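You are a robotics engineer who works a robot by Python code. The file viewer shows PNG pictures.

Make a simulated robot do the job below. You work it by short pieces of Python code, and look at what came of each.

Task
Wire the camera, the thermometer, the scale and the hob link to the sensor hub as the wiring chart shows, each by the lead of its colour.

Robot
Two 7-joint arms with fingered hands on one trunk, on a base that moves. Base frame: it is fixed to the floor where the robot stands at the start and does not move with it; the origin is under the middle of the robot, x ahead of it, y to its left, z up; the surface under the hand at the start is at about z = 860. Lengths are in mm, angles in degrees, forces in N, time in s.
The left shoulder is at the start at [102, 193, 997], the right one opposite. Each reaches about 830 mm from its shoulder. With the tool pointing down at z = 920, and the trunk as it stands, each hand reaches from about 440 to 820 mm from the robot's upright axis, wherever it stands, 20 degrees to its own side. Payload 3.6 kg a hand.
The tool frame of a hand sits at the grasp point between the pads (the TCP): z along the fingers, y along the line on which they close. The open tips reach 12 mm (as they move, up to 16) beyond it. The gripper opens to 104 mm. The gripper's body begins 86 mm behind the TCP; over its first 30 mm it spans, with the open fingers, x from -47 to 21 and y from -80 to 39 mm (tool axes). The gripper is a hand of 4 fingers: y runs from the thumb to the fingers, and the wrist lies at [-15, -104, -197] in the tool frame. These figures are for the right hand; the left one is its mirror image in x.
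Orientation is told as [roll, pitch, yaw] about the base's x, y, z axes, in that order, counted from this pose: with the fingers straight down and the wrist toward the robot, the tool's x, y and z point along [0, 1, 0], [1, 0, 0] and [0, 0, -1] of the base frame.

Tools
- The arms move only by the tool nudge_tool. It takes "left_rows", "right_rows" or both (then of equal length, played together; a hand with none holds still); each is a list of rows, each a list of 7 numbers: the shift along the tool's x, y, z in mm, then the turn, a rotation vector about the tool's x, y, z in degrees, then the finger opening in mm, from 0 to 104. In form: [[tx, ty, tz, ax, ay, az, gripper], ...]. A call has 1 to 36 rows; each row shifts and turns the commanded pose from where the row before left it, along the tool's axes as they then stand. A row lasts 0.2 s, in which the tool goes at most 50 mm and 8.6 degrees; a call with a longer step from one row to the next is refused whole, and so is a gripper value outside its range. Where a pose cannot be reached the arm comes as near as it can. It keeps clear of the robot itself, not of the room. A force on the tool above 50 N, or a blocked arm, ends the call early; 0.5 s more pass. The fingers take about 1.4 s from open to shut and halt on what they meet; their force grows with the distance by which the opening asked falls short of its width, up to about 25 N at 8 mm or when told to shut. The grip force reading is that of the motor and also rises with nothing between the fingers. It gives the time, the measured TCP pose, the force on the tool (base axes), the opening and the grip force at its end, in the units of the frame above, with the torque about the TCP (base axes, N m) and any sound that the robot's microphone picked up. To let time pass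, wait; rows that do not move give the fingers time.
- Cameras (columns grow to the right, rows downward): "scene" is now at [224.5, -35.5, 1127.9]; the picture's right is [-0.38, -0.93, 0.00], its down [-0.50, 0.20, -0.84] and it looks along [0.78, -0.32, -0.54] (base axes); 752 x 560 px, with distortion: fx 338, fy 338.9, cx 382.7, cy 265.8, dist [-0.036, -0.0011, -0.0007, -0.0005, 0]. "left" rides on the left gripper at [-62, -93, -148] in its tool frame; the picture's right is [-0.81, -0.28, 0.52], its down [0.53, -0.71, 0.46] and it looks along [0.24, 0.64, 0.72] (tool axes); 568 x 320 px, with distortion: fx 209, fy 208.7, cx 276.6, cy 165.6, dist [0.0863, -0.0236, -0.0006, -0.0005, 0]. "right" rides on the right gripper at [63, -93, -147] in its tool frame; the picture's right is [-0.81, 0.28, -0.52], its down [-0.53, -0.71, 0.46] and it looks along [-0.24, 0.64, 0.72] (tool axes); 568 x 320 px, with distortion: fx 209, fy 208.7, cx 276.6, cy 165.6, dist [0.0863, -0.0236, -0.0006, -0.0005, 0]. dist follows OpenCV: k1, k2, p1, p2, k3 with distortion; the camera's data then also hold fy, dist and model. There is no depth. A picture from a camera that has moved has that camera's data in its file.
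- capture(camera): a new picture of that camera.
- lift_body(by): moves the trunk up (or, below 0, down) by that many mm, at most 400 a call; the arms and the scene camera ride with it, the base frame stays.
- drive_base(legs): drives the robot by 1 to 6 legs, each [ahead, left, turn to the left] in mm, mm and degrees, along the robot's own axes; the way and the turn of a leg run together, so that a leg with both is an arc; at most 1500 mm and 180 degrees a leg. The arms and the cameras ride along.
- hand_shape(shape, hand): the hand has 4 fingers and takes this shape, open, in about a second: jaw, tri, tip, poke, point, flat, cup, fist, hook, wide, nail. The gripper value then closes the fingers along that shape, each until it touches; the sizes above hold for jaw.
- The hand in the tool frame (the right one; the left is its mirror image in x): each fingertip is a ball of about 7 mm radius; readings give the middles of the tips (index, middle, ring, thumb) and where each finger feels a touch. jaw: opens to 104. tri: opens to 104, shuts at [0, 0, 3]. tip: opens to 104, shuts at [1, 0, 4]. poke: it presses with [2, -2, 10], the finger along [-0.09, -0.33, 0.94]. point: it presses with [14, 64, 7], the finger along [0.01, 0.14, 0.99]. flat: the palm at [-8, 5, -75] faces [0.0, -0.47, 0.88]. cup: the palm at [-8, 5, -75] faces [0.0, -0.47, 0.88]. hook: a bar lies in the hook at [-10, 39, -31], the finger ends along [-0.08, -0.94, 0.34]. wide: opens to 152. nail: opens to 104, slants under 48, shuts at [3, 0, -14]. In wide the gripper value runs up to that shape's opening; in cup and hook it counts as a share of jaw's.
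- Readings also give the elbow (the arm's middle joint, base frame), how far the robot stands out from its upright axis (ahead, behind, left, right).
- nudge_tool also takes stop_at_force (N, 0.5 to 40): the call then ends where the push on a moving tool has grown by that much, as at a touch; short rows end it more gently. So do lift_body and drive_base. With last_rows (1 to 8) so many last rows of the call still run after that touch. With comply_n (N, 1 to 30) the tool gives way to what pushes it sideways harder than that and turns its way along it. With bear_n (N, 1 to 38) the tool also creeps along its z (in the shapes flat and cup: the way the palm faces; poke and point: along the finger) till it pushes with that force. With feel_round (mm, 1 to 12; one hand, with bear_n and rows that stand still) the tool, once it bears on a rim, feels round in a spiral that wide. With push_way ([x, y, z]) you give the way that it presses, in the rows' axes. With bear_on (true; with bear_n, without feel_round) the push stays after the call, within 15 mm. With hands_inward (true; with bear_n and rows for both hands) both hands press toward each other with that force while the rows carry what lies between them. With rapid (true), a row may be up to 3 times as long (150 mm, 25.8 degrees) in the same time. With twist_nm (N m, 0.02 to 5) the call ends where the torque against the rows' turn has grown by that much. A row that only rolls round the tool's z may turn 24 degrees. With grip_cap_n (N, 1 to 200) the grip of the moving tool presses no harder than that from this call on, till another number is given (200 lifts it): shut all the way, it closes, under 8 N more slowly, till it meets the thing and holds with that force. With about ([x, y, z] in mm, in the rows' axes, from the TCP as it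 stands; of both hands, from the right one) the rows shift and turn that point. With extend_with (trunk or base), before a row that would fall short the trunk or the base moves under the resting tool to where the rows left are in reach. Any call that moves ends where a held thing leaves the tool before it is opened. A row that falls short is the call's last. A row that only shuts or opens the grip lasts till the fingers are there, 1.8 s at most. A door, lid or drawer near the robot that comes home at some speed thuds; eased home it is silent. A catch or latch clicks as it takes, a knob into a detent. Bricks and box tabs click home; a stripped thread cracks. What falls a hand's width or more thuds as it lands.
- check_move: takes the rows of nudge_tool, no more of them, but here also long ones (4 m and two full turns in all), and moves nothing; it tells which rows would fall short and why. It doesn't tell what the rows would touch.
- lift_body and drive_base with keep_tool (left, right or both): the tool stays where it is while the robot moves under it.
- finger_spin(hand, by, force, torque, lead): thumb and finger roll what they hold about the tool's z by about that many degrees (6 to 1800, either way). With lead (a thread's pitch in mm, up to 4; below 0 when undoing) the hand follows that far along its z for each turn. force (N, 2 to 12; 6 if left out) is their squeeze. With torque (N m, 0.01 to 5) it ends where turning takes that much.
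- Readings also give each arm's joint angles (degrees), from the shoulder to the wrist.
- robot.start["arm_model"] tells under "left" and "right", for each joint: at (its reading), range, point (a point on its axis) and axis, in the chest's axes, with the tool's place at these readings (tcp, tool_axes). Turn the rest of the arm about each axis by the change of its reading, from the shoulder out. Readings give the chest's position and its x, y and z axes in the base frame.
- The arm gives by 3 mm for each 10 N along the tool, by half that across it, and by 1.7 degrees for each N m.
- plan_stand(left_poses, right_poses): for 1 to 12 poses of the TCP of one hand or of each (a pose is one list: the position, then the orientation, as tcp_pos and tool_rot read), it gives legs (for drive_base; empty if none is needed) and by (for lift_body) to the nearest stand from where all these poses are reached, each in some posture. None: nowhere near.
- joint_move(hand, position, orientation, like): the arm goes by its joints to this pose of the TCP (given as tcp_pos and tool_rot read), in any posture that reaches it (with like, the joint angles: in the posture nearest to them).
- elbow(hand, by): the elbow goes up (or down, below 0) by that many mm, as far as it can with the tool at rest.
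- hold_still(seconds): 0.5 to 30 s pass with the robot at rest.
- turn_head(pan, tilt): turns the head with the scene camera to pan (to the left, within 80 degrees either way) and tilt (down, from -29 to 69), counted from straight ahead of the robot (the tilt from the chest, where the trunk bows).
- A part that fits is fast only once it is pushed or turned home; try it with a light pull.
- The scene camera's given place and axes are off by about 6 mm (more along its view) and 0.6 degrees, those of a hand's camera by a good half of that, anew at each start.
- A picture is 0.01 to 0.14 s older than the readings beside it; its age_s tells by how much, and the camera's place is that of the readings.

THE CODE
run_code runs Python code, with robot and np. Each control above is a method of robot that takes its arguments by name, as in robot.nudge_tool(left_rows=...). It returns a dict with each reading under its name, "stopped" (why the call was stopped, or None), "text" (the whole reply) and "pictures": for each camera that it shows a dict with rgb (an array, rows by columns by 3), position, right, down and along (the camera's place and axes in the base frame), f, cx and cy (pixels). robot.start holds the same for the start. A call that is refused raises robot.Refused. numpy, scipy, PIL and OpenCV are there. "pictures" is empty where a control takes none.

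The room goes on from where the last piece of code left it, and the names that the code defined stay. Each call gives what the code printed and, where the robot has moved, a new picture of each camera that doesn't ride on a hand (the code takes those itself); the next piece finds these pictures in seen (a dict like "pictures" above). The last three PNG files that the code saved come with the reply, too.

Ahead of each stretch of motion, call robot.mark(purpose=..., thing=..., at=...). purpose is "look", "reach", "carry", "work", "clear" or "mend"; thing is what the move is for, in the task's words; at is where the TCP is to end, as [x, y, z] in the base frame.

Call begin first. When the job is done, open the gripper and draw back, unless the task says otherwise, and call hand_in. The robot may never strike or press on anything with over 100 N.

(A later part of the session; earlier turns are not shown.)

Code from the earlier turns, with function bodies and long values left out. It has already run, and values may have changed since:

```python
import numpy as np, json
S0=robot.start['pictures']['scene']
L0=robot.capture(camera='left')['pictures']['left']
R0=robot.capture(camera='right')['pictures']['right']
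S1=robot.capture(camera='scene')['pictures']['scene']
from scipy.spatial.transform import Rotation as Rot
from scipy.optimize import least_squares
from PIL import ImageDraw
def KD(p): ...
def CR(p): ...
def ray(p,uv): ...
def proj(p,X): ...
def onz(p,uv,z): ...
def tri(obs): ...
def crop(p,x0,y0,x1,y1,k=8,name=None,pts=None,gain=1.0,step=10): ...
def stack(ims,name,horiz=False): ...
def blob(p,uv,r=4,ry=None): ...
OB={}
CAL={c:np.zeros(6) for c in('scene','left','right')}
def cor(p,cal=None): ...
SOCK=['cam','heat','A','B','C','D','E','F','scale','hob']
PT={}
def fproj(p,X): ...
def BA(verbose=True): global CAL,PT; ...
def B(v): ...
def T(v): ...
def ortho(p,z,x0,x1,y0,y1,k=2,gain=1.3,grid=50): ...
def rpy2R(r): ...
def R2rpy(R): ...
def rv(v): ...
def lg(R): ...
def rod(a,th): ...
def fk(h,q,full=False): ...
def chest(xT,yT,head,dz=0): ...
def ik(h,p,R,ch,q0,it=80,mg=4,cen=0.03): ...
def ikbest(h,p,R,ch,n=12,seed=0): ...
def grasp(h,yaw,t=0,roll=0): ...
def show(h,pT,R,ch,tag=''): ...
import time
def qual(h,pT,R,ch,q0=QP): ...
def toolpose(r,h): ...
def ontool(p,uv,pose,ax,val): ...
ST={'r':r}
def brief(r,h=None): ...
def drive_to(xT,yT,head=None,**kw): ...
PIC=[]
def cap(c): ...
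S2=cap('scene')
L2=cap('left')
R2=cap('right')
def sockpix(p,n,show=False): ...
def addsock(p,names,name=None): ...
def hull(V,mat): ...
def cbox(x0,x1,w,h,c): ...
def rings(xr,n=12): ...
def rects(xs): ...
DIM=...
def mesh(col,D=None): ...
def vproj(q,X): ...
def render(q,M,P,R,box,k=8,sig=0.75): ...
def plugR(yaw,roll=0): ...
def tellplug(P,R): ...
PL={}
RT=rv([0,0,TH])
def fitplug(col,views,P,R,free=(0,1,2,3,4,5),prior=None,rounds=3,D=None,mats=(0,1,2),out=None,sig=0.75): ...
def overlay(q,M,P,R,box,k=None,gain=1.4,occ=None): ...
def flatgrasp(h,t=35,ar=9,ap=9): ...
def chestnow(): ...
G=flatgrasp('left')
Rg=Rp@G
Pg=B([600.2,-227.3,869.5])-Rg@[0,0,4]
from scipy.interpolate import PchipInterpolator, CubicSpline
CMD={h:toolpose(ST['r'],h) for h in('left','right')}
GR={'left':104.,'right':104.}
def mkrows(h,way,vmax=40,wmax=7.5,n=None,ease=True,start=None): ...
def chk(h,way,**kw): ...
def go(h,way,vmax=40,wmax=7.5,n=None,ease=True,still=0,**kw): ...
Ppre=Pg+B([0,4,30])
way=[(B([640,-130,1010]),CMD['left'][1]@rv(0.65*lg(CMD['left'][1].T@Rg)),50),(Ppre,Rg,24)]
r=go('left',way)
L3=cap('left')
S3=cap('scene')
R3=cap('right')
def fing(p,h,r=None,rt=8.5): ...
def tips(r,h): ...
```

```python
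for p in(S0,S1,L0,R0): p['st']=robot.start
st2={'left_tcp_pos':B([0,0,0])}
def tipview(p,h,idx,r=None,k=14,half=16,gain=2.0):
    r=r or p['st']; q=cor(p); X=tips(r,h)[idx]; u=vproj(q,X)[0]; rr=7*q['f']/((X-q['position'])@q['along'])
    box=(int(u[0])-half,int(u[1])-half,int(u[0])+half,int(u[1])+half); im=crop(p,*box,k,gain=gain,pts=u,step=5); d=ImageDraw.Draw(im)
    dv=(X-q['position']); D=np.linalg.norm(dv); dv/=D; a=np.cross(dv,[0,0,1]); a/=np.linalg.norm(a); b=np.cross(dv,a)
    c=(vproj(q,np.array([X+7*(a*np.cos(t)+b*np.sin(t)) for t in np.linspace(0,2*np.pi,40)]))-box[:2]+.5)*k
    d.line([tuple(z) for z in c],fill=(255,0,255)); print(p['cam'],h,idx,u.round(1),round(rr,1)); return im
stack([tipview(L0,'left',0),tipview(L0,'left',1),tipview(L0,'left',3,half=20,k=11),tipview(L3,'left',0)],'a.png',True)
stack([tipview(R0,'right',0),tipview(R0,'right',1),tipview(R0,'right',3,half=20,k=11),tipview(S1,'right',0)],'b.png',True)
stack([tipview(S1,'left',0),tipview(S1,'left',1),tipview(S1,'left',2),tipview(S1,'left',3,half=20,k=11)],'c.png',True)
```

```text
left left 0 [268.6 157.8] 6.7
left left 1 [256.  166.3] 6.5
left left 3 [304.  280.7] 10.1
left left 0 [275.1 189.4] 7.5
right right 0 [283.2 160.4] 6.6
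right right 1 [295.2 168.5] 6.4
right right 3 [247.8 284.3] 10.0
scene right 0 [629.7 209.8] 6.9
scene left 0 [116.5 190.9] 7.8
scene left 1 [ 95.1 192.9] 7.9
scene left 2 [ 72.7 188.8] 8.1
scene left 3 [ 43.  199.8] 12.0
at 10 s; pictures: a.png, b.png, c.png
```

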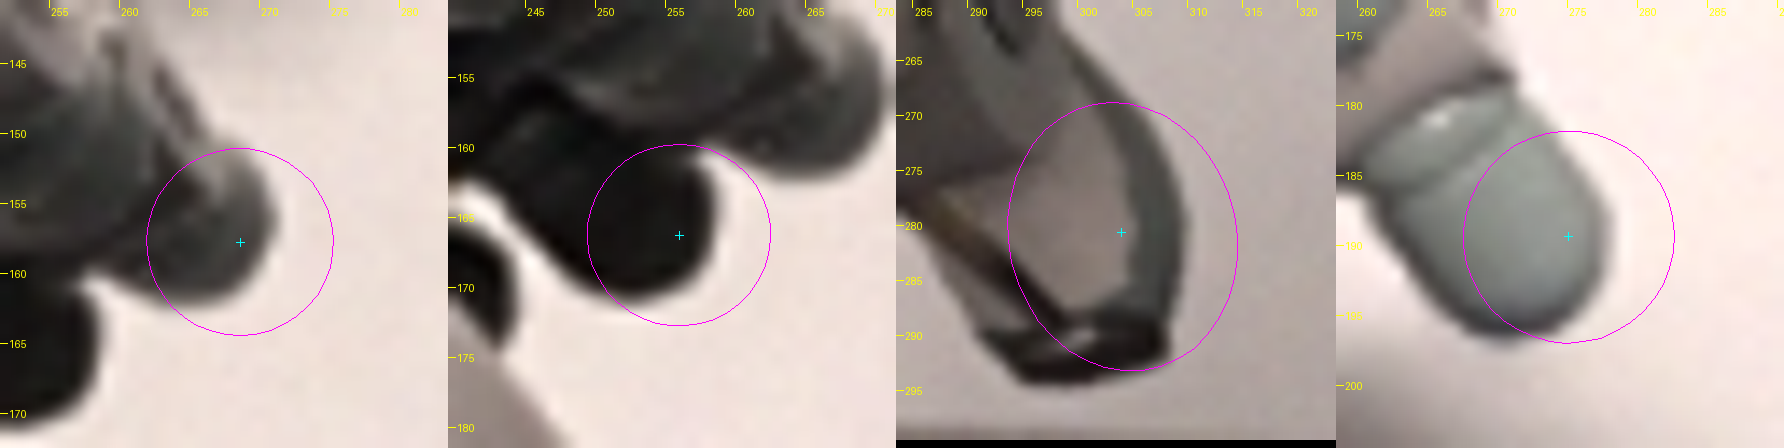

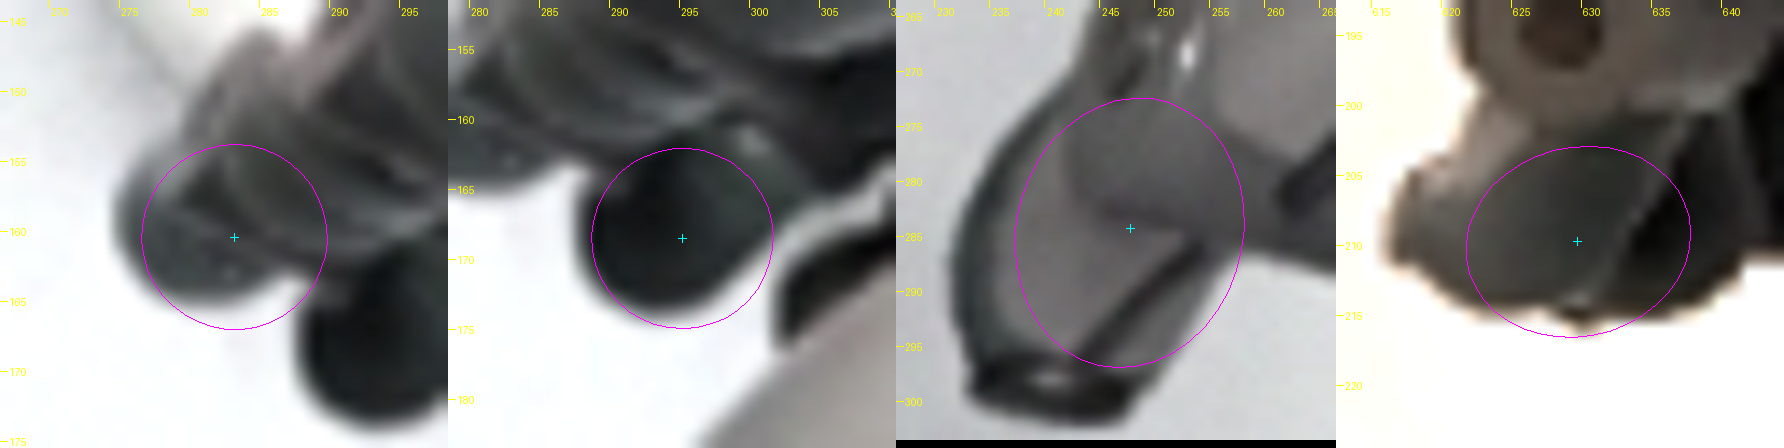

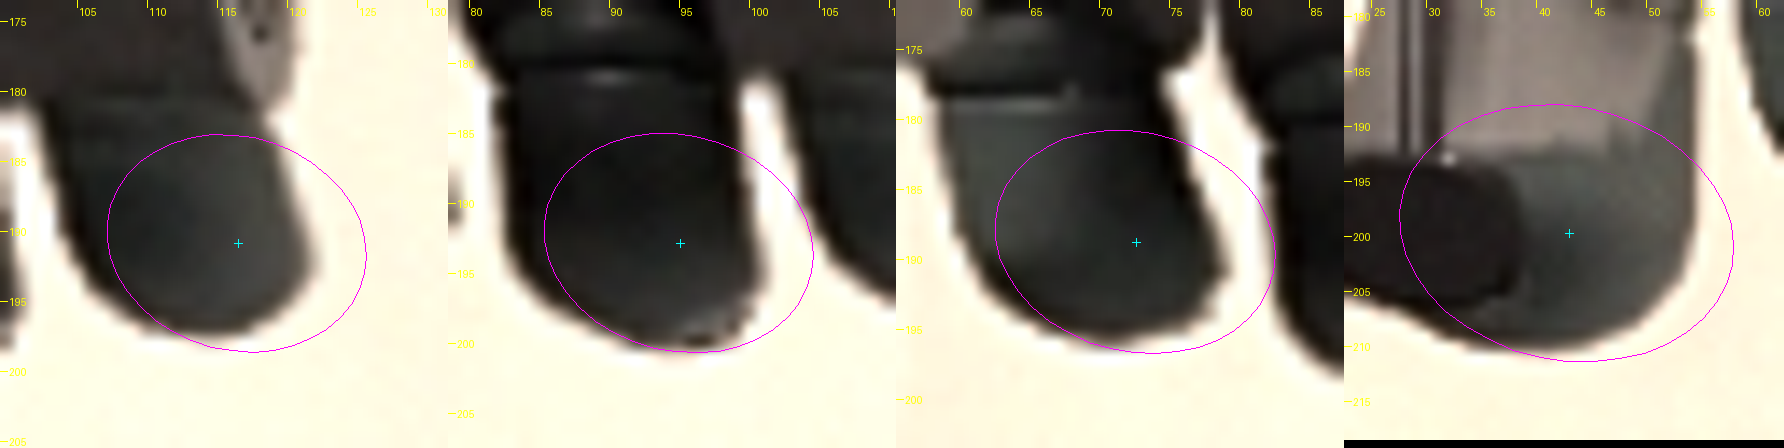

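```python
FIX=[]
def addtip(p,h,i,uv,sg=0.6): FIX.append((p,tips(p['st'],h)[i],np.array(uv,float),sg))
addtip(L0,'left',0,(265.2,156.7));addtip(L0,'left',1,(252.6,165.2));addtip(L0,'left',3,(299.8,281),1.2);addtip(L3,'left',0,(271,189.8),.5)
addtip(R0,'right',0,(280.6,159.2));addtip(R0,'right',1,(293.6,167.7));addtip(R0,'right',3,(241.5,287),1.2)
addtip(S1,'left',0,(113,190));addtip(S1,'left',1,(91.3,192.5));addtip(S1,'left',2,(69.3,188.4));addtip(S1,'left',3,(39.5,198.5),1);addtip(S1,'right',0,(626,208.5),1.2)
def cor(p,cal=None,nu=None):
    if p.get('done'): return dict(p)
    e=(cal or CAL)[p['cam']]+(p.get('nu',0) if nu is None else nu); R=CR(p); u,_,vt=np.linalg.svd(R); R=u@vt
    q=dict(p); q['position']=np.array(p['position'],float)+R@e[:3]; R2=R@rv(e[3:])
    q['right'],q['down'],q['along']=R2.T; q['done']=True; return q
def BA(verbose=True):
    global CAL,PT
    names=list(OB); cams=['scene','left','right']; pics={}
    for i,n in enumerate(names):
        for p,uv in OB[n]: pics.setdefault(id(p),[p,[],[]])[1].append((i,uv[0],uv[1],0.15 if n in SOCK else 0.6))
    for p,X,uv,sg in FIX: pics.setdefault(id(p),[p,[],[]])[2].append((*X,*uv,sg))
    pl=[(p,np.array(a).reshape(-1,4),np.array(b).reshape(-1,6)) for p,a,b in pics.values()]; n0=18+3*len(names)
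    x0=np.r_[np.concatenate([CAL[c] for c in cams]),np.concatenate([PT[n] if n in PT else tri([(cor(p),np.array(uv)) for p,uv in OB[n]])[0] for n in names]),np.concatenate([p.get('nu',np.zeros(6)) for p,_,_ in pl])]
    si=[names.index(n) for n in SOCK]; hi=[names.index(n) for n in 'ABCDEF']
    def picres(x,j):
        p,a,b=pl[j]; P=x[18:n0].reshape(-1,3); nu=x[n0+6*j:n0+6*j+6]; q=cor(p,{c:x[6*i:6*i+6] for i,c in enumerate(cams)},nu)
        e=vproj(q,np.vstack([P[a[:,0].astype(int)],b[:,:3]]))-np.vstack([a[:,1:3],b[:,3:5]])
        return np.r_[(e/np.r_[a[:,3],b[:,5]][:,None]).ravel(),nu/[.15,.15,.15,.03,.03,.03]],e
    def pri(x):
        P=x[18:n0].reshape(-1,3); zs=P[si,2]; xs=(P[si]-P[hi[0]])@np.cross(P[hi[0]]-P[hi[-1]],[0,0,1])/259
        return np.r_[x[:6]/[3.5,3.5,6,.4,.4,.4],x[6:12]/[2,2,3.5,.25,.25,.25],x[12:18]/[2,2,3.5,.25,.25,.25],(zs-zs.mean())/0.1,xs/0.3,(np.diff(P[hi],2,axis=0)/0.1).ravel()]
    def res(x): return np.concatenate([pri(x)]+[picres(x,j)[0] for j in range(len(pl))])
    def jac(x):
        r0=pri(x); Js=[np.stack([(pri(x+1e-4*np.eye(1,len(x),k)[0])-r0)/1e-4 if k<n0 else 0*r0 for k in range(len(x))],1)]
        for j,(p,a,b) in enumerate(pl):
            r0=picres(x,j)[0]; J=np.zeros((len(r0),len(x))); ci=6*cams.index(p['cam'])
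            for k in range(6):
                y=x.copy(); y[n0+6*j+k]+=1e-4; J[:,n0+6*j+k]=(picres(y,j)[0]-r0)/1e-4; J[:-6,ci+k]=J[:-6,n0+6*j+k]
            for k in range(3):
                y=x.copy(); y[18+k:n0:3]+=1e-4; dr=(picres(y,j)[0]-r0)/1e-4
                for m,i in enumerate(a[:,0].astype(int)): J[2*m:2*m+2,18+3*i+k]=dr[2*m:2*m+2]
            Js.append(J)
        return np.vstack(Js)
    s=least_squares(res,x0,jac,loss='soft_l1',f_scale=2.0,x_scale='jac'); x=s.x
    CAL={c:x[6*i:6*i+6].copy() for i,c in enumerate(cams)}; PT={n:x[18+3*i:21+3*i].copy() for i,n in enumerate(names)}
    for j,(p,a,b) in enumerate(pl): p['nu']=x[n0+6*j:n0+6*j+6].copy()
    sd=np.sqrt(np.diag(np.linalg.inv(s.jac.T@s.jac)))
    if verbose:
        for i,c in enumerate(cams): print(c,CAL[c].round(2),'sd',sd[6*i:6*i+6])
        print({n:T(PT[n]).round(1).tolist() for n in SOCK},'sd C',sd[18+3*names.index('C'):21+3*names.index('C')],'cost',round(s.cost,1),'of',len(s.fun))
        if verbose>1:
            for j,(p,a,b) in enumerate(pl):
                e=picres(x,j)[1]; print(p['cam'],p['nu'],'rms',np.sqrt((e[:len(a)]**2).mean()).round(2) if len(a) else '',e[len(a):].round(1).tolist())
    return s
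s=BA(2)
for nm,f in(('b1','a.png'),('b2','b.png')):
    P,R,c,sd=fitplug('blue',[(S2,[]),(R2,[]),(R0,[]),(L3,fing(L3,'left',rt=8) if nm=='b1' else [])],PL[nm][0]+B([0,2.5,0]),PL[nm][1],rounds=2); PL[nm]=(P,R); print(nm,tellplug(P,R),c,sd)
```

```text
scene [ 3.22  1.36  3.46 -0.38  0.13  0.18] sd [0.56 0.58 0.41 0.09 0.05 0.03]
left [ 3.7   1.76 -1.06 -0.01 -0.11  0.02] sd [0.33 0.48 0.62 0.07 0.04 0.04]
right [ 3.76 -2.36  0.74  0.03  0.1  -0.13] sd [0.61 0.65 1.   0.1  0.09 0.06]
{'cam': [854.3, 486.1, 896.2], 'heat': [854.3, 326.4, 896.2], 'A': [854.4, 181.5, 896.2], 'B': [854.4, 129.6, 896.2], 'C': [854.4, 77.7, 896.2], 'D': [854.4, 25.7, 896.2], 'E': [854.4, -26.2, 896.2], 'F': [854.4, -78.2, 896.2], 'scale': [854.6, -222.9, 896.2], 'hob': [854.5, -382.7, 896.3]} sd C [0.81 0.3  0.73] cost 59.3 of 330
scene [ 0.03  0.02 -0.01 -0.01  0.01 -0.  ] rms 0.22 []
scene [ 0.02 -0.02  0.02  0.    0.    0.01] rms 0.07 [[0.1, 0.2], [0.4, -0.3], [0.0, -0.3], [-1.3, 0.1], [0.6, 0.7]]
left [ 0.09  0.11  0.02 -0.03  0.03  0.02] rms 0.21 [[0.4, 0.7], [0.5, 0.7], [-0.8, -1.9]]
right [ 0.12 -0.04  0.06 -0.    0.1   0.01] rms 0.29 [[0.1, 0.1], [-0.7, -0.1], [1.1, -1.9]]
scene [-0.05 -0.01 -0.01  0.   -0.01 -0.01] rms 0.03 []
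left [ 0.03  0.05  0.02 -0.03 -0.01 -0.  ] rms 0.05 [[0.9, -0.9]]
left [-0.1  -0.17 -0.04  0.12 -0.02 -0.02] rms 0.06 []
right [-0.05  0.01 -0.03  0.   -0.03 -0.01] rms 0.05 []
right [-0.04  0.02 -0.02 -0.   -0.02 -0.  ] rms 0.05 []
b1 T [ 599.7 -227.9  868.4] roll 92.6 pitch(down) 0.4 yaw -86.0 573.1 [0.07 0.13 0.09 0.63 0.32 0.42]
b2 T [ 560.  -230.9  868.1] roll 91.2 pitch(down) 1.7 yaw -84.9 811.8 [0.06 0.1  0.06 0.37 0.2  0.32]
at 10 s; pictures: none, as the robot has not moved
```

```python
ERR={'left':toolpose(ST['r'],'left')[0]-CMD['left'][0],'right':np.zeros(3)}
mid=np.array([-1.4,-0.9,3.5]); Rp=plugR(-86,90); Rg=Rp@G
Pc=B([599.7,-227.9,870.3])-Rp[:,0]*1
Pg=Pc-Rg@mid
r=go('left',[(Pg-ERR['left']+[0,0,14],Rg,20),(Pg-ERR['left'],Rg,20)],vmax=6,stop_at_force=4)
print('to target',T(toolpose(r,'left')[0]-Pg)); print(tips(r,'left')@RT)
L4=cap('left'); L4['st']=r
overlay(cor(L4),mesh('blue'),*PL['b1'],(235,165,325,260),k=8).save('a.png')
```

```text
t 12.4 stopped stopped in row 6 (left hand): the force on the tool changed by as much as was asked; the commanded pose now lies on the row's line, as far along as the tool got
left T [ 600.9 -223.3  874.9] rpy [-34.9, -9.2, -7.5] F [ 1.  -0.5  1.2] M [ 0.02 -0.    0.06] w 20.4 g 0.1
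   q [123.3, 9.3, -83.6, 123.8, 32.0, -97.5, 128.8] elbow [540. 142. 975.] tips [[0.4, 16.0, 4.1], [8.5, -4.0, -47.3], [24.6, -6.6, -55.8], [-1.7, -18.0, 2.6]]
  > left_touch: [-, -, -, [5.3, -18.6, 11.2]]
  > left joints allow a turn about the tool's z of: [360.0, -50.0]
  > stopped in row 6 (left hand): the force on the tool changed by as much as was asked; the commanded pose now lies on the row's line, as far along as the tool got
   rows 6 err [0.18 0.06 1.78] [ 0.14 -0.17 -0.08]
to target [1.47 0.36 2.42]
[[ 617.34 -221.65  873.91]
 [ 584.2  -192.25  907.75]
 [ 578.02 -175.14  905.13]
 [ 584.44 -230.07  870.88]]
at 12 s; pictures: scene, a.png
```

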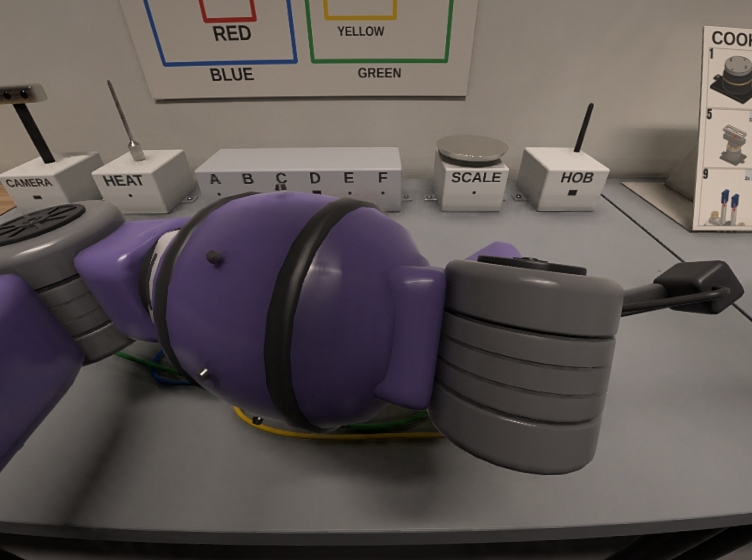

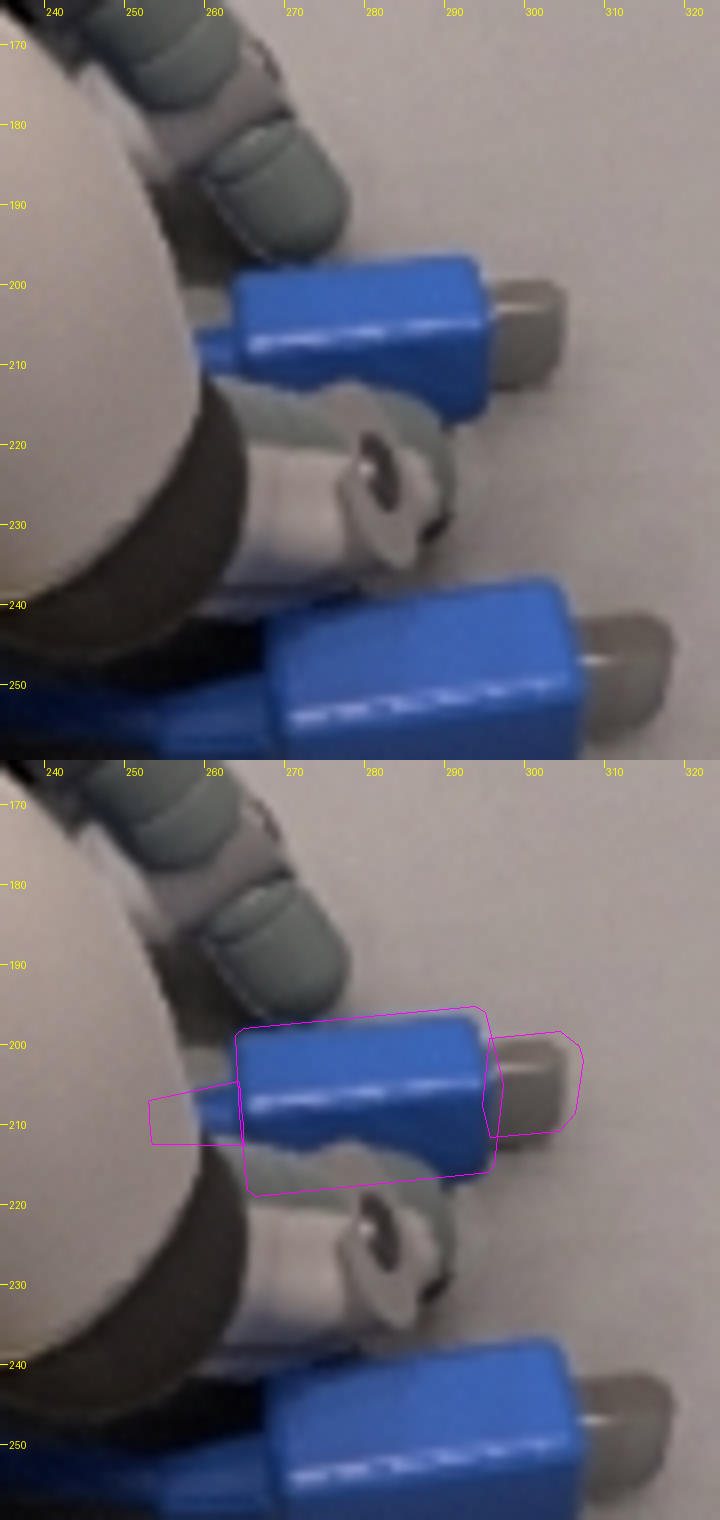

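```python
ZT=859.9
i1=addsock(L4,['B','C','D','E','F','scale','hob']); s=BA()
V2=[(S2,[]),(R2,[]),(L3,[])]
D=dict(DIM['blue']); P,R=PL['b2']; t0=time.time()
for key,vals in [('tl',[8,8.5,9,10]),('L',[27,27.5,28]),('W',[14.5,15,15.5,16]),('H',[11,11.5,12]),('tw',[11,11.5,12]),('th',[4,4.5,5,5.5])]:
    cs=[]
    for v in vals:
        D2=dict(D); D2[key]=v; o=fitplug('blue',V2,P,R,rounds=1,D=D2,free=(0,1,2,5)); cs.append((o[2],v,o))
    b=min(cs,key=lambda a:a[0]); print(key,[(c[1],c[0]) for c in cs]); D[key]=b[1]; P,R=b[2][:2]
print(D,tellplug(P,R),time.time()-t0)
```

```text
left B [44.8 85.9] [ 0.83 -2.02]
  left C [80.5 85.9] [ 0.81 -2.06]
  left D [115.3  86. ] [ 0.91 -2.12]
  left E [149.1  86.1] [ 0.82 -2.12]
  left F [181.6  86.1] [ 0.85 -2.18]
  left scale [267.1  85.2] [ 0.61 -2.36]
  left hob [358.   82.1] [ 0.12 -2.6 ]
scene [ 2.94  1.    3.72 -0.47  0.14  0.19] sd [0.55 0.58 0.41 0.09 0.05 0.03]
left [ 3.91  1.7  -0.45  0.04 -0.12  0.03] sd [0.31 0.47 0.63 0.07 0.03 0.04]
right [ 3.77 -2.45  1.16 -0.02  0.1  -0.11] sd [0.6  0.65 0.99 0.1  0.08 0.06]
{'cam': [855.4, 487.0, 895.2], 'heat': [855.3, 327.0, 895.3], 'A': [855.3, 181.9, 895.2], 'B': [855.2, 129.9, 895.2], 'C': [855.2, 77.9, 895.2], 'D': [855.2, 25.9, 895.2], 'E': [855.2, -26.1, 895.2], 'F': [855.1, -78.1, 895.2], 'scale': [855.2, -223.0, 895.2], 'hob': [855.1, -382.9, 895.2]} sd C [0.8  0.29 0.75] cost 73.8 of 350
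tl [(8, 676.4), (8.5, 657.7), (9, 635.4), (10, 635.5)]
L [(27, 668.3), (27.5, 643.4), (28, 639.7)]
W [(14.5, 680.9), (15, 656.3), (15.5, 643.6), (16, 639.7)]
H [(11, 650.5), (11.5, 625.9), (12, 639.7)]
tw [(11, 645.6), (11.5, 639.0), (12, 631.9)]
th [(4, 647.2), (4.5, 631.9), (5, 623.2), (5.5, 620.5)]
{'L': 28, 'W': 16, 'H': 11.5, 'tl': 9, 'tw': 12, 'th': 5.5} T [ 560.1 -231.2  867.7] roll 91.2 pitch(down) 1.2 yaw -84.9 37.125046253204346
at 12 s; pictures: none, as the robot has not moved
```

```python
def drop(p):
    for n in OB: OB[n]=[o for o in OB[n] if o[0] is not p]
drop(L4); s=BA(0)
DIM['blue']=dict(L=28,W=15.7,H=11.5,tl=9,tw=12,th=4.8)
print(L4['position'],L4['along'],L4['age_s'])
L4=cap('left'); L4['st']=r; print(L4['position'],L4['along'],L4['age_s'],L4['r'])
for n in ['B','D','F','scale','hob']: print(n,sockpix(L4,n)[1])
P,R,c,sd=fitplug('blue',[(L4,fing(L4,'left'))],B([599.7,-227.9,ZT+7.85]),plugR(-86,90),free=(0,2,4),out='a.png'); print(tellplug(P,R),c,sd)
P,R,c,sd=fitplug('blue',[(L4,[])],B([560,-231,ZT+7.85]),plugR(-85,90),free=(0,2,4),out='b.png'); print(tellplug(P,R),c,sd)
```

```text
[ 373.7 -368.6 1014.7] [ 0.72 -0.31 -0.62] 0.034
[ 373.7 -368.6 1014.7] [ 0.72 -0.31 -0.62] 0.034 {'stopped': None, 'text': 'taken', 'taken': ''}
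B [ 0.8  -2.02]
D [ 0.91 -2.12]
F [ 0.88 -2.17]
scale [ 0.62 -2.35]
hob [ 0.12 -2.61]
T [ 599.7 -227.   867.7] roll 90.0 pitch(down) -0.0 yaw -87.9 288.1 [0.1  0.08 0.36]
T [ 558.1 -230.2  867.7] roll 90.0 pitch(down) 0.0 yaw -85.5 443.9 [0.06 0.04 0.2 ]
at 12 s; pictures: a.png, b.png
```

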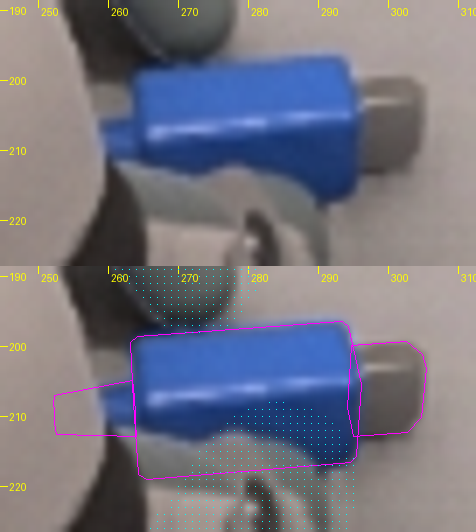

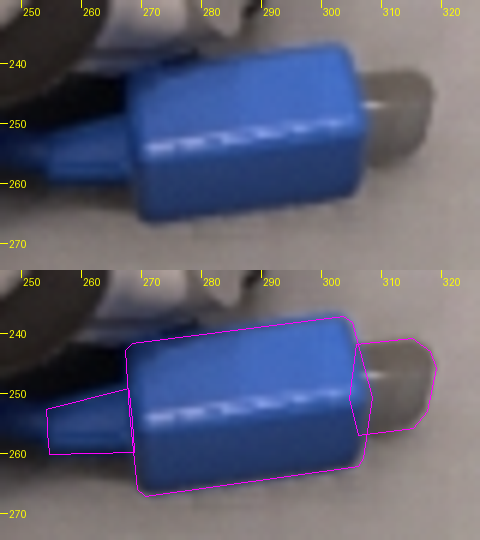

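```python
for p in(L0,L3,L4):
    P,R=toolpose(p['st'],'left'); print(R.T@(p['position']-P),lg(CR(L0).T@toolpose(L0['st'],'left')[1]@R.T@CR(p)),p['age_s'],p['st']['time'])
def resect(p,names,extra=()):
    obs=[(PT[n],sockpix(p,n)[0]) for n in names]+list(extra); X=np.array([o[0] for o in obs]); U=np.array([o[1] for o in obs])
    f=lambda e: np.r_[((vproj(cor(p,nu=e),X)-U)/0.1).ravel(),e/[2,2,2,.3,.3,.3]]
    s=least_squares(f,np.zeros(6)); R=RT.T@CR(p); print('shift T',R@s.x[:3],'turn T',R@s.x[3:],'cost',round(s.cost,1)); return s.x
e=resect(L4,['B','C','D','E','F','scale','hob'])
e3=resect(L3,['A','B','C','D','E','F','scale','hob'])
print(r['chest position'],L3['st']['chest position'],r['robot x, y, heading'],L3['st']['robot x, y, heading'])
for st in(robot.start,L3['st'],r):
    x,Rx=fk('left',st['left_joint angles']); cR=np.array(st['chest axes']).T; print(T(st['chest position']+cR@x-st['left_tcp_pos']),RT.T@lg(cR@Rx@toolpose(st,'left')[1].T))
```

```text
[ -62.4  -90.4 -148.8] [ 0. -0.  0.] 0.017 0.0
[ -62.78  -92.16 -148.07] [ 0.09 -0.09 -0.1 ] 0.044 10.4
[ -60.83  -93.44 -148.7 ] [-0.1  -0.05 -0.  ] 0.034 12.4
shift T [ 0.46 -1.25  1.  ] turn T [-0.03 -0.17  0.1 ] cost 0.9
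shift T [-0.01 -0.11 -0.18] turn T [0.03 0.03 0.01] cost 0.7
[174.2, -138.8, 1009.1] [174.2, -138.7, 1009.3] [93.5, -106.5, -20.7] [93.4, -106.5, -20.7]
[ 1.29 -0.52 -0.62] [-0.01  0.09  0.06]
[ 0.81  0.47 -0.54] [ 0.06 -0.09 -0.02]
[-0.29  0.4   0.77] [-0.07 -0.04 -0.04]
at 12 s; pictures: none, as the robot has not moved
```

```python
def meanR(Rs,w=None): return Rot.from_matrix(np.array(Rs)).mean(w).as_matrix()
def oR(p): return Rot.from_matrix(CR(p)).as_matrix()
def fkpose(st,h):
    x,Rx=fk(h,st[h+'_joint angles']); cR=Rot.from_matrix(np.array(st['chest axes']).T).as_matrix(); return np.array(st['chest position'])+cR@x,cR@Rx
def fused(st,h,p=None):
    a=fkpose(st,h); b=toolpose(st,h); Ps=[a[0],b[0]];Rs=[a[1],b[1]];w=[2,1]
    if p is not None:
        R=p['R_raw']@MT[h][1].T; Rs.append(R); Ps.append(p['P_raw']-meanR(Rs)@MT[h][0]); w.append(1)
    return np.average(Ps,0,w),meanR(Rs,w)
# readings that belong to L2/R2 (joints unchanged since the start; base and chest as read after the drive)
st2=dict(L3['st']); st2.update({'left_joint angles':robot.start['left_joint angles'],'left_tcp_pos':B([681.7,4,1146.7]+np.array([0,0,0.]))@rv([0,0,0.108]).T@np.eye(3),'left_tool_rot':[-0.1,0,-20.8]})
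st2['left_tcp_pos']=rv([0,0,-20.508])@np.array([681.7,4,1146.7])
L2['st']=st2; R2['st']=R3['st']
MT={'left':(np.array([-62,-93,-148.]),meanR([fused(p['st'],'left')[1].T@oR(p) for p in(L0,L2,L3,L4)])),'right':(np.array([63,-93,-147.]),meanR([fused(p['st'],'right')[1].T@oR(p) for p in(R0,R3)]))}
def refuse(p):
    h=p['cam']
    if h=='scene': return p
    if 'P_raw' not in p: p['P_raw']=np.array(p['position']); p['R_raw']=oR(p)
    P,R=fused(p['st'],h,p); p['tool']=(P,R); p['position']=P+R@MT[h][0]; p['right'],p['down'],p['along']=(R@MT[h][1]).T; p['nu']=np.zeros(6); return p
for p in(L0,L2,L3,L4,R0,R2,R3): refuse(p)
drop(R2)
def cap(c):
    p=robot.capture(camera=c)['pictures'][c]; p['cam']=c; p['st']=ST['r']; PIC.append(p); return refuse(p)
def toolof(p):
    """true tool pose belonging to a hand picture (with its fitted nuisance)"""
    h=p['cam']; q=cor(p); e=CAL[h]; Rm=MT[h][1]@rv(e[3:]); Pm=MT[h][0]+MT[h][1]@e[:3]; R=CR(q)@Rm.T; return q['position']-R@Pm,R
def incam(p):
    """the picture with its camera placed in the tool frame"""
    h=p['cam']; q=dict(p); q['position']=MT[h][0]; q['right'],q['down'],q['along']=MT[h][1].T; q['nu']=np.zeros(6); q['toolfixed']=True; return q
FIX=[]
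def addtip(p,h,i,uv,sg=0.8,X=None):
    t=np.array(p['st'][h+'_fingertips'][i] if X is None else X,float)
    if p['cam']==h: FIX.append((incam(p),t,np.array(uv,float),sg))
    else: P,R=fused(p['st'],h); FIX.append((p,P+R@t,np.array(uv,float),sg))
addtip(L0,'left',0,(265.2,156.7));addtip(L0,'left',1,(252.6,165.2));addtip(L0,'left',3,(299.8,281),1.5);addtip(L3,'left',0,(271,189.8));addtip(L4,'left',0,(270.7,190.3))
addtip(R0,'right',0,(280.6,159.2));addtip(R0,'right',1,(293.6,167.7));addtip(R0,'right',3,(241.5,287),1.5)
addtip(S1,'left',0,(113,190));addtip(S1,'left',1,(91.3,192.5));addtip(S1,'left',2,(69.3,188.4));addtip(S1,'left',3,(39.5,198.5),1.3);addtip(S1,'right',0,(626,208.5),1.3)
def BA(verbose=True):
    global CAL,PT
    names=list(OB); cams=['scene','left','right']; pics={}
    for i,n in enumerate(names):
        for p,uv in OB[n]: pics.setdefault(id(p),[p,[],[]])[1].append((i,uv[0],uv[1],0.12 if n in SOCK else 0.6))
    for p,X,uv,sg in FIX: pics.setdefault(id(p),[p,[],[]])[2].append((*X,*uv,sg))
    pl=[(p,np.array(a).reshape(-1,4),np.array(b).reshape(-1,6)) for p,a,b in pics.values()]; n0=18+3*len(names)
    x0=np.r_[np.concatenate([CAL[c] for c in cams]),np.concatenate([PT[n] if n in PT else tri([(cor(p),np.array(uv)) for p,uv in OB[n]])[0] for n in names]),np.concatenate([p.get('nu',np.zeros(6)) for p,_,_ in pl])]
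    si=[names.index(n) for n in SOCK]; hi=[names.index(n) for n in 'ABCDEF']
    def picres(x,j):
        p,a,b=pl[j]; P=x[18:n0].reshape(-1,3); nu=x[n0+6*j:n0+6*j+6]; q=cor(p,{c:x[6*i:6*i+6] for i,c in enumerate(cams)},nu)
        e=vproj(q,np.vstack([P[a[:,0].astype(int)],b[:,:3]]))-np.vstack([a[:,1:3],b[:,3:5]])
        sg=np.full(6,.01) if p.get('toolfixed') else (np.array([.8,.8,.8,.08,.08,.08]) if p['cam']=='scene' else np.array([.45,.45,.45,.05,.05,.05]))
        return np.r_[(e/np.r_[a[:,3],b[:,5]][:,None]).ravel(),nu/sg],e
    def pri(x):
        P=x[18:n0].reshape(-1,3); zs=P[si,2]; xs=(P[si]-P[hi[0]])@np.cross(P[hi[0]]-P[hi[-1]],[0,0,1])/259
        return np.r_[x[:6]/[3.5,3.5,6,.4,.4,.4],x[6:12]/[2,2,3.5,.25,.25,.25],x[12:18]/[2,2,3.5,.25,.25,.25],(zs-zs.mean())/0.1,xs/0.2,(np.diff(P[hi],2,axis=0)/0.1).ravel()]
    def res(x): return np.concatenate([pri(x)]+[picres(x,j)[0] for j in range(len(pl))])
    def jac(x):
        r0=pri(x); Js=[np.stack([(pri(x+1e-4*np.eye(1,len(x),k)[0])-r0)/1e-4 if k<n0 else 0*r0 for k in range(len(x))],1)]
        for j,(p,a,b) in enumerate(pl):
            r0=picres(x,j)[0]; J=np.zeros((len(r0),len(x))); ci=6*cams.index(p['cam'])
            for k in range(6):
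                y=x.copy(); y[n0+6*j+k]+=1e-4; J[:,n0+6*j+k]=(picres(y,j)[0]-r0)/1e-4; J[:-6,ci+k]=J[:-6,n0+6*j+k]
            for k in range(3):
                y=x.copy(); y[18+k:n0:3]+=1e-4; dr=(picres(y,j)[0]-r0)/1e-4
                for m,i in enumerate(a[:,0].astype(int)): J[2*m:2*m+2,18+3*i+k]=dr[2*m:2*m+2]
            Js.append(J)
        return np.vstack(Js)
    s=least_squares(res,x0,jac,loss='soft_l1',f_scale=2.0,x_scale='jac'); x=s.x
    CAL={c:x[6*i:6*i+6].copy() for i,c in enumerate(cams)}; PT={n:x[18+3*i:21+3*i].copy() for i,n in enumerate(names)}
    for j,(p,a,b) in enumerate(pl): p['nu']=x[n0+6*j:n0+6*j+6].copy()
    sd=np.sqrt(np.diag(np.linalg.inv(s.jac.T@s.jac)))
    if verbose:
        for i,c in enumerate(cams): print(c,CAL[c].round(2),'sd',sd[6*i:6*i+6])
        print({n:T(PT[n]).round(1).tolist() for n in SOCK},'sd C',sd[18+3*names.index('C'):21+3*names.index('C')],'cost',round(s.cost,1),'of',len(s.fun))
        if verbose>1:
            for j,(p,a,b) in enumerate(pl):
                e=picres(x,j)[1]; print(p['cam'],p['nu'],'rms',np.sqrt((e[:len(a)]**2).mean()).round(2) if len(a) else '',e[len(a):].round(1).tolist())
    return s
i1=addsock(L4,['B','C','D','E','F','scale','hob']); s=BA(2)
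def fing(p,h,rt=8,ri=7.3):
    P,R=toolof(p) if p['cam']==h else fused(p['st'],h); t=np.array(p['st'][h+'_fingertips']); sg=1 if h=='right' else -1
    return [(P+R@t[0],P+R@(t[0]+[sg*3,14,-30]),ri),(P+R@t[3],P+R@(t[3]+[sg*2,-24,-30]),rt),(P+R@(t[3]+[0,-12,-15]),P+R@(t[3]+[sg*2,-24,-30]),rt+3)]
P,R,c,sd=fitplug('blue',[(S2,[]),(R3,[]),(L3,[]),(L4,[])],*PL['b2'],rounds=2); PL['b2']=(P,R); print('b2',tellplug(P,R),c,sd)
P,R,c,sd=fitplug('blue',[(L4,fing(L4,'left'))],B([599.7,-227.9,P[2]]),plugR(-86,90),free=(0,2,4)); PL['b1']=(P,R); print('b1',tellplug(P,R),c,sd)
Pt,Rt=toolof(L4); print('tool',T(Pt),'tips',(np.array(r['left_fingertips'])@Rt.T+Pt)@RT,'touch',T(Pt+Rt@[5.3,-18.6,11.2]),'cmd',T(CMD['left'][0]))
```

```text
left B [44.8 85.9] [-0.58 -1.16]
  left C [80.5 85.9] [-0.47 -1.15]
  left D [115.3  86. ] [-0.29 -1.16]
  left E [149.1  86.1] [-0.31 -1.13]
  left F [181.5  86.1] [-0.15 -1.13]
  left scale [267.1  85.2] [-0.19 -1.17]
  left hob [358.   82.1] [-0.48 -1.28]
scene [ 3.28  1.79  4.64 -0.27  0.13  0.18] sd [0.83 0.94 0.68 0.12 0.08 0.06]
left [ 3.91  0.83 -0.15  0.15 -0.13 -0.01] sd [0.38 0.52 0.79 0.09 0.05 0.05]
right [ 5.15 -2.12  2.16  0.09  0.18 -0.14] sd [0.72 0.79 1.11 0.12 0.11 0.08]
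{'cam': [855.9, 486.2, 896.3], 'heat': [855.9, 326.3, 896.3], 'A': [855.9, 181.4, 896.3], 'B': [855.9, 129.5, 896.3], 'C': [855.9, 77.6, 896.3], 'D': [855.9, 25.6, 896.3], 'E': [855.9, -26.3, 896.3], 'F': [855.9, -78.3, 896.3], 'scale': [855.9, -223.1, 896.3], 'hob': [855.9, -383.0, 896.3]} sd C [1.06 0.39 0.91] cost 50.6 of 388
scene [ 0.1   0.11  0.09 -0.    0.01 -0.  ] rms 0.22 []
scene [ 0.22  0.13 -0.01 -0.02 -0.01  0.02] rms 0.06 [[0.2, 0.4], [0.4, -0.1], [0.0, -0.1], [-1.3, -0.1], [1.3, -0.3]]
left [-0.04 -0.01  0.07  0.    0.   -0.01] rms 0.21 []
right [ 0.28 -0.09 -0.    0.01  0.04 -0.01] rms 0.3 []
scene [-0.16 -0.16  0.    0.01  0.   -0.01] rms 0.03 []
left [ 0.14  0.19  0.09 -0.02  0.01 -0.01] rms 0.03 []
left [-0.09 -0.08 -0.16  0.02  0.01  0.01] rms 0.04 []
left [ 0.03  0.08 -0.17 -0.   -0.03  0.01] rms 0.03 []
right [-0.23  0.06 -0.06 -0.01 -0.03  0.  ] rms 0.03 []
left [-0.  0. -0. -0. -0. -0.] rms  [[-0.1, 0.0]]
left [-0. -0. -0.  0. -0.  0.] rms  [[-0.0, -0.0]]
left [-0. -0.  0.  0. -0.  0.] rms  [[-1.9, -3.2]]
left [ 0. -0.  0.  0.  0. -0.] rms  [[1.0, -0.6]]
left [ 0.  0. -0. -0.  0. -0.] rms  [[0.2, 1.4]]
right [ 0.  0. -0. -0.  0.  0.] rms  [[0.3, 0.2]]
right [-0. -0.  0.  0. -0.  0.] rms  [[-0.4, -0.0]]
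right [ 0. -0.  0.  0.  0. -0.] rms  [[1.1, -0.9]]
b2 T [ 560.8 -231.1  867.8] roll 88.3 pitch(down) 1.0 yaw -85.0 1091.9 [0.04 0.09 0.06 0.27 0.18 0.26]
b1 T [ 602.8 -228.2  867.8] roll 90.0 pitch(down) 0.0 yaw -87.7 284.0 [0.1  0.09 0.4 ]
tool [ 600.43 -222.75  875.28] tips [[ 616.84 -221.07  874.29]
 [ 583.7  -191.67  908.13]
 [ 577.51 -174.55  905.5 ]
 [ 583.93 -229.49  871.26]] touch [ 584.9  -228.42  860.24] cmd [ 600.94 -223.34  874.9 ]
at 12 s; pictures: none, as the robot has not moved
```

```python
ZT=860.0
P,R,c,sd=fitplug('blue',[(L4,[])],B([560.8,-231,867.8]),plugR(-85,90),free=(0,2,4),out='b.png'); print('b2 single',tellplug(P,R),c,sd)
P,R,c,sd=fitplug('blue',[(L4,fing(L4,'left'))],*PL['b1'],free=(0,2,3,4),out='a.png'); print('b1 single, roll free',tellplug(P,R),c,sd)
P,R,c,sd=fitplug('blue',[(S2,[]),(R3 if False else R2,[]),(R0,[]),(L3,fing(L3,'left'))],B([600.5,-228,867.8]),plugR(-86,90),free=(0,1,2,4),out='c.png'); print('b1 before',tellplug(P,R),c,sd)
R4=cap('right'); crop(R4,0,60,160,200,7,'d.png',gain=1.3)
```

```text
b2 single T [ 560.7 -231.2  867.8] roll 90.0 pitch(down) -0.0 yaw -85.2 430.4 [0.06 0.04 0.19]
b1 single, roll free T [ 602.4 -228.1  867.9] roll 85.6 pitch(down) 0.0 yaw -87.4 278.5 [0.09 0.12 0.82 0.4 ]
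b1 before T [ 601.3 -228.5  867.6] roll 90.0 pitch(down) 0.0 yaw -86.3 510.0 [0.07 0.12 0.09 0.23]
at 12 s; pictures: a.png, c.png, d.png
```

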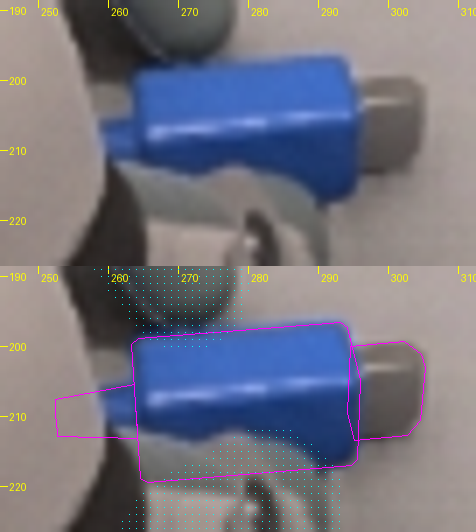

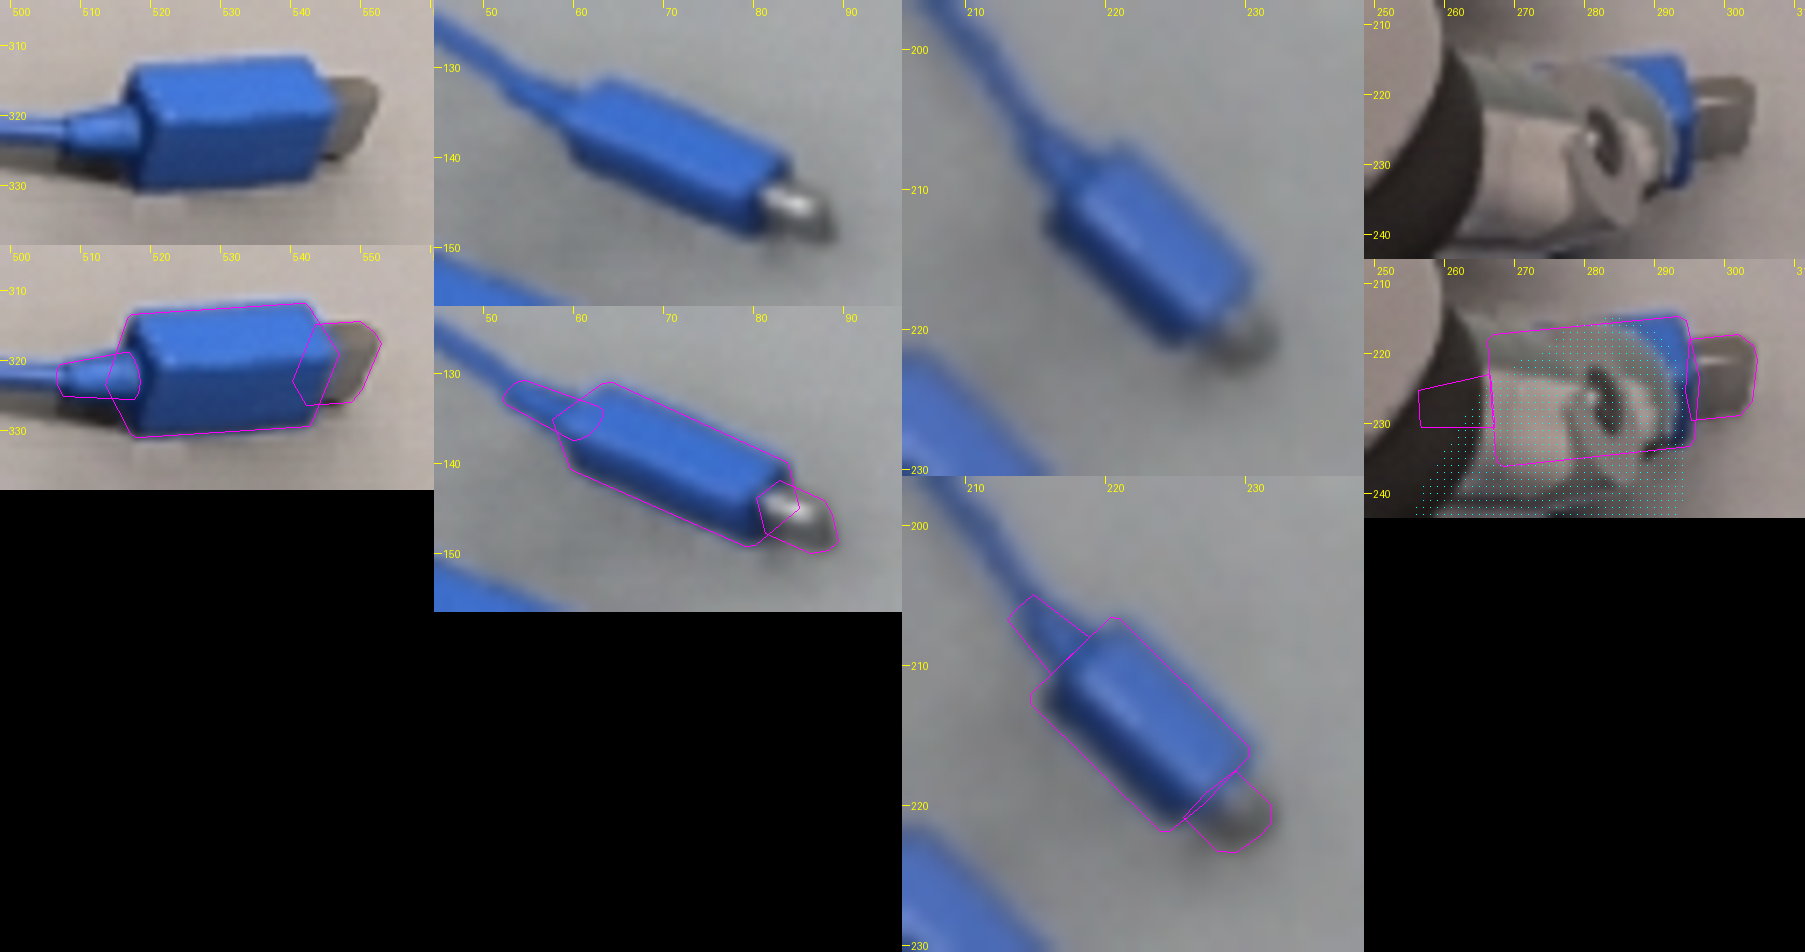

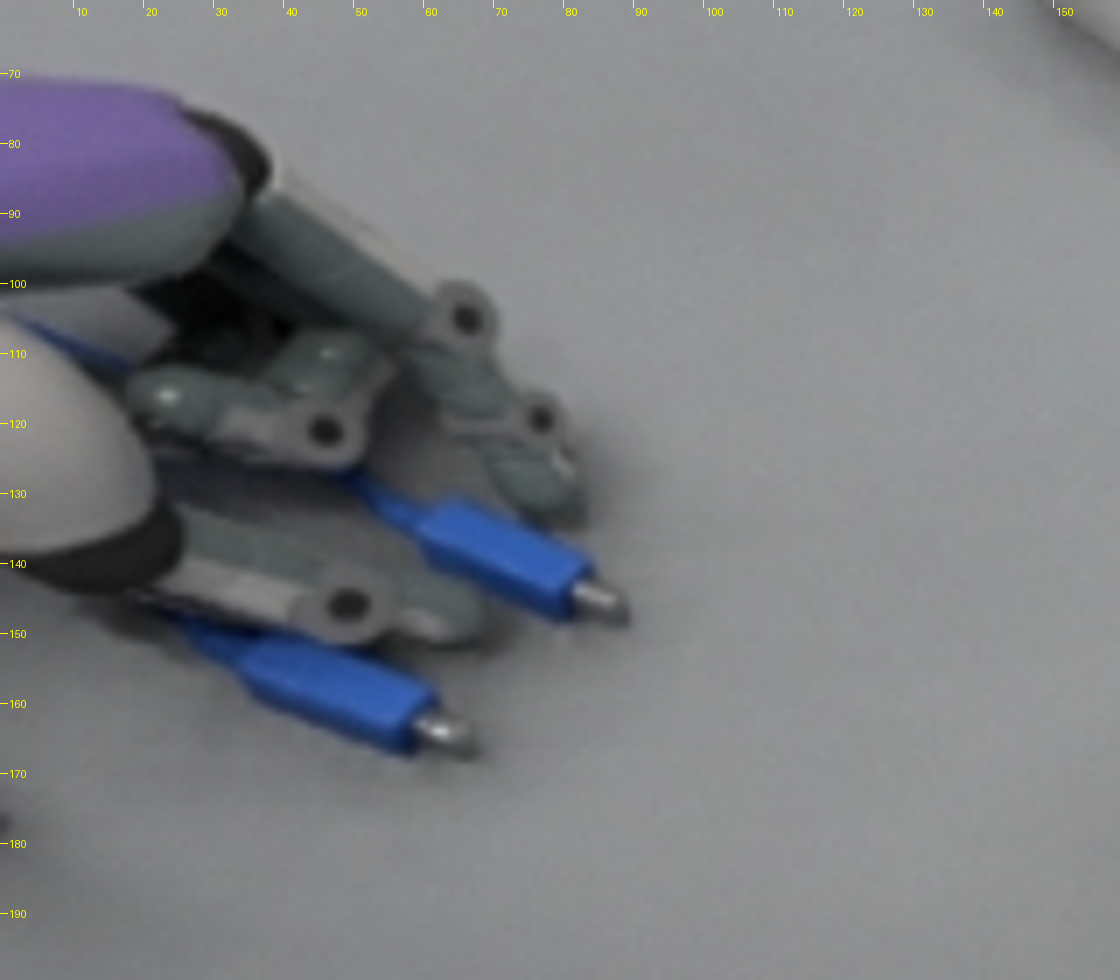

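```python
ps=toolof(L4)
for n,uv,x in [('iPIP',(66,104.7),-11),('iPIPback',(68.5,101),-11),('iDIP',(76.7,119.3),-10),('knuck',(37,79),-10),('mDIP',(46,121),2),('itip',(76,128.5),0),('ttip',(62,146.5),-1),('tIP',(49.3,146),-12)]:
    print(n,ontool(R4,uv,ps,0,x).round(1))
def depth(G,h='left'):
    sg=1 if h=='right' else -1
    return {n:round(-(G@(np.array(v)*[sg,1,1]-[sg*1,-.7,3.5]))[2]+rad,1) for n,v,rad in [('PIP',[5,31,-35],8.5),('DIP',[3,23,-12],7.5),('nail',[1,12,3.5],9),('MCP',[8,31,-80],9),('mPIP',[-11,22,-30],8.5),('mMCP',[-11,32,-82],9)]}
for t,ar,ap in[(35,9,9),(42,0,17),(42,2,15),(45,0,15),(45,0,0)]: print(t,ar,ap,depth(flatgrasp('left',t,ar,ap)))
G=flatgrasp('left',43,1,17); Rp=plugR(-86.3,90); Rg=Rp@G
print((RT.T@Rg)); 
for nm,v in [('thumb',[-1.3,-12.5,3.3]),('index',[-1,11.3,3.7]),('nailopen',[5.3,-18.6,11.2]),('thumbIP',[0,-31,-14]),('rPIP',[28,18,-32])]: print(nm,(RT.T@Rg@(v-np.array([-1.1,-.7,3.5]))).round(1))
```

```text
iPIP [-11.   34.9 -32.5]
iPIPback [-11.   41.8 -33. ]
iDIP [-10.   26.6  -9.4]
knuck [-10.   39.9 -73.8]
mDIP [  2.    4.  -30.4]
itip [ 0.  18.1  4.4]
ttip [ -1.  -17.3   3.4]
tIP [-12.  -28.7 -17.3]
35 9 9 {'PIP': np.float64(31.3), 'DIP': np.float64(27.3), 'nail': np.float64(21.4), 'MCP': np.float64(22.1), 'mPIP': np.float64(22.9), 'mMCP': np.float64(21.9)}
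42 0 17 {'PIP': np.float64(32.2), 'DIP': np.float64(27.6), 'nail': np.float64(21.1), 'MCP': np.float64(24.5), 'mPIP': np.float64(21.0), 'mMCP': np.float64(20.9)}
42 2 15 {'PIP': np.float64(32.1), 'DIP': np.float64(27.6), 'nail': np.float64(21.3), 'MCP': np.float64(24.2), 'mPIP': np.float64(21.7), 'mMCP': np.float64(21.6)}
45 0 15 {'PIP': np.float64(32.8), 'DIP': np.float64(27.9), 'nail': np.float64(21.3), 'MCP': np.float64(25.6), 'mPIP': np.float64(22.1), 'mMCP': np.float64(22.7)}
45 0 0 {'PIP': np.float64(40.2), 'DIP': np.float64(31.2), 'nail': np.float64(21.7), 'MCP': np.float64(40.7), 'mPIP': np.float64(31.2), 'mMCP': np.float64(41.7)}
[[-0.25  0.94  0.25]
 [ 0.69  0.35 -0.63]
 [-0.68  0.02 -0.73]]
thumb [-11.   -4.2   0.1]
index [11.2  4.2 -0. ]
nailopen [-16.4  -6.8 -10.3]
thumbIP [-33.    1.1  11.5]
rPIP [ 1.3 49.1  6.4]
at 12 s; pictures: none, as the robot has not moved
```

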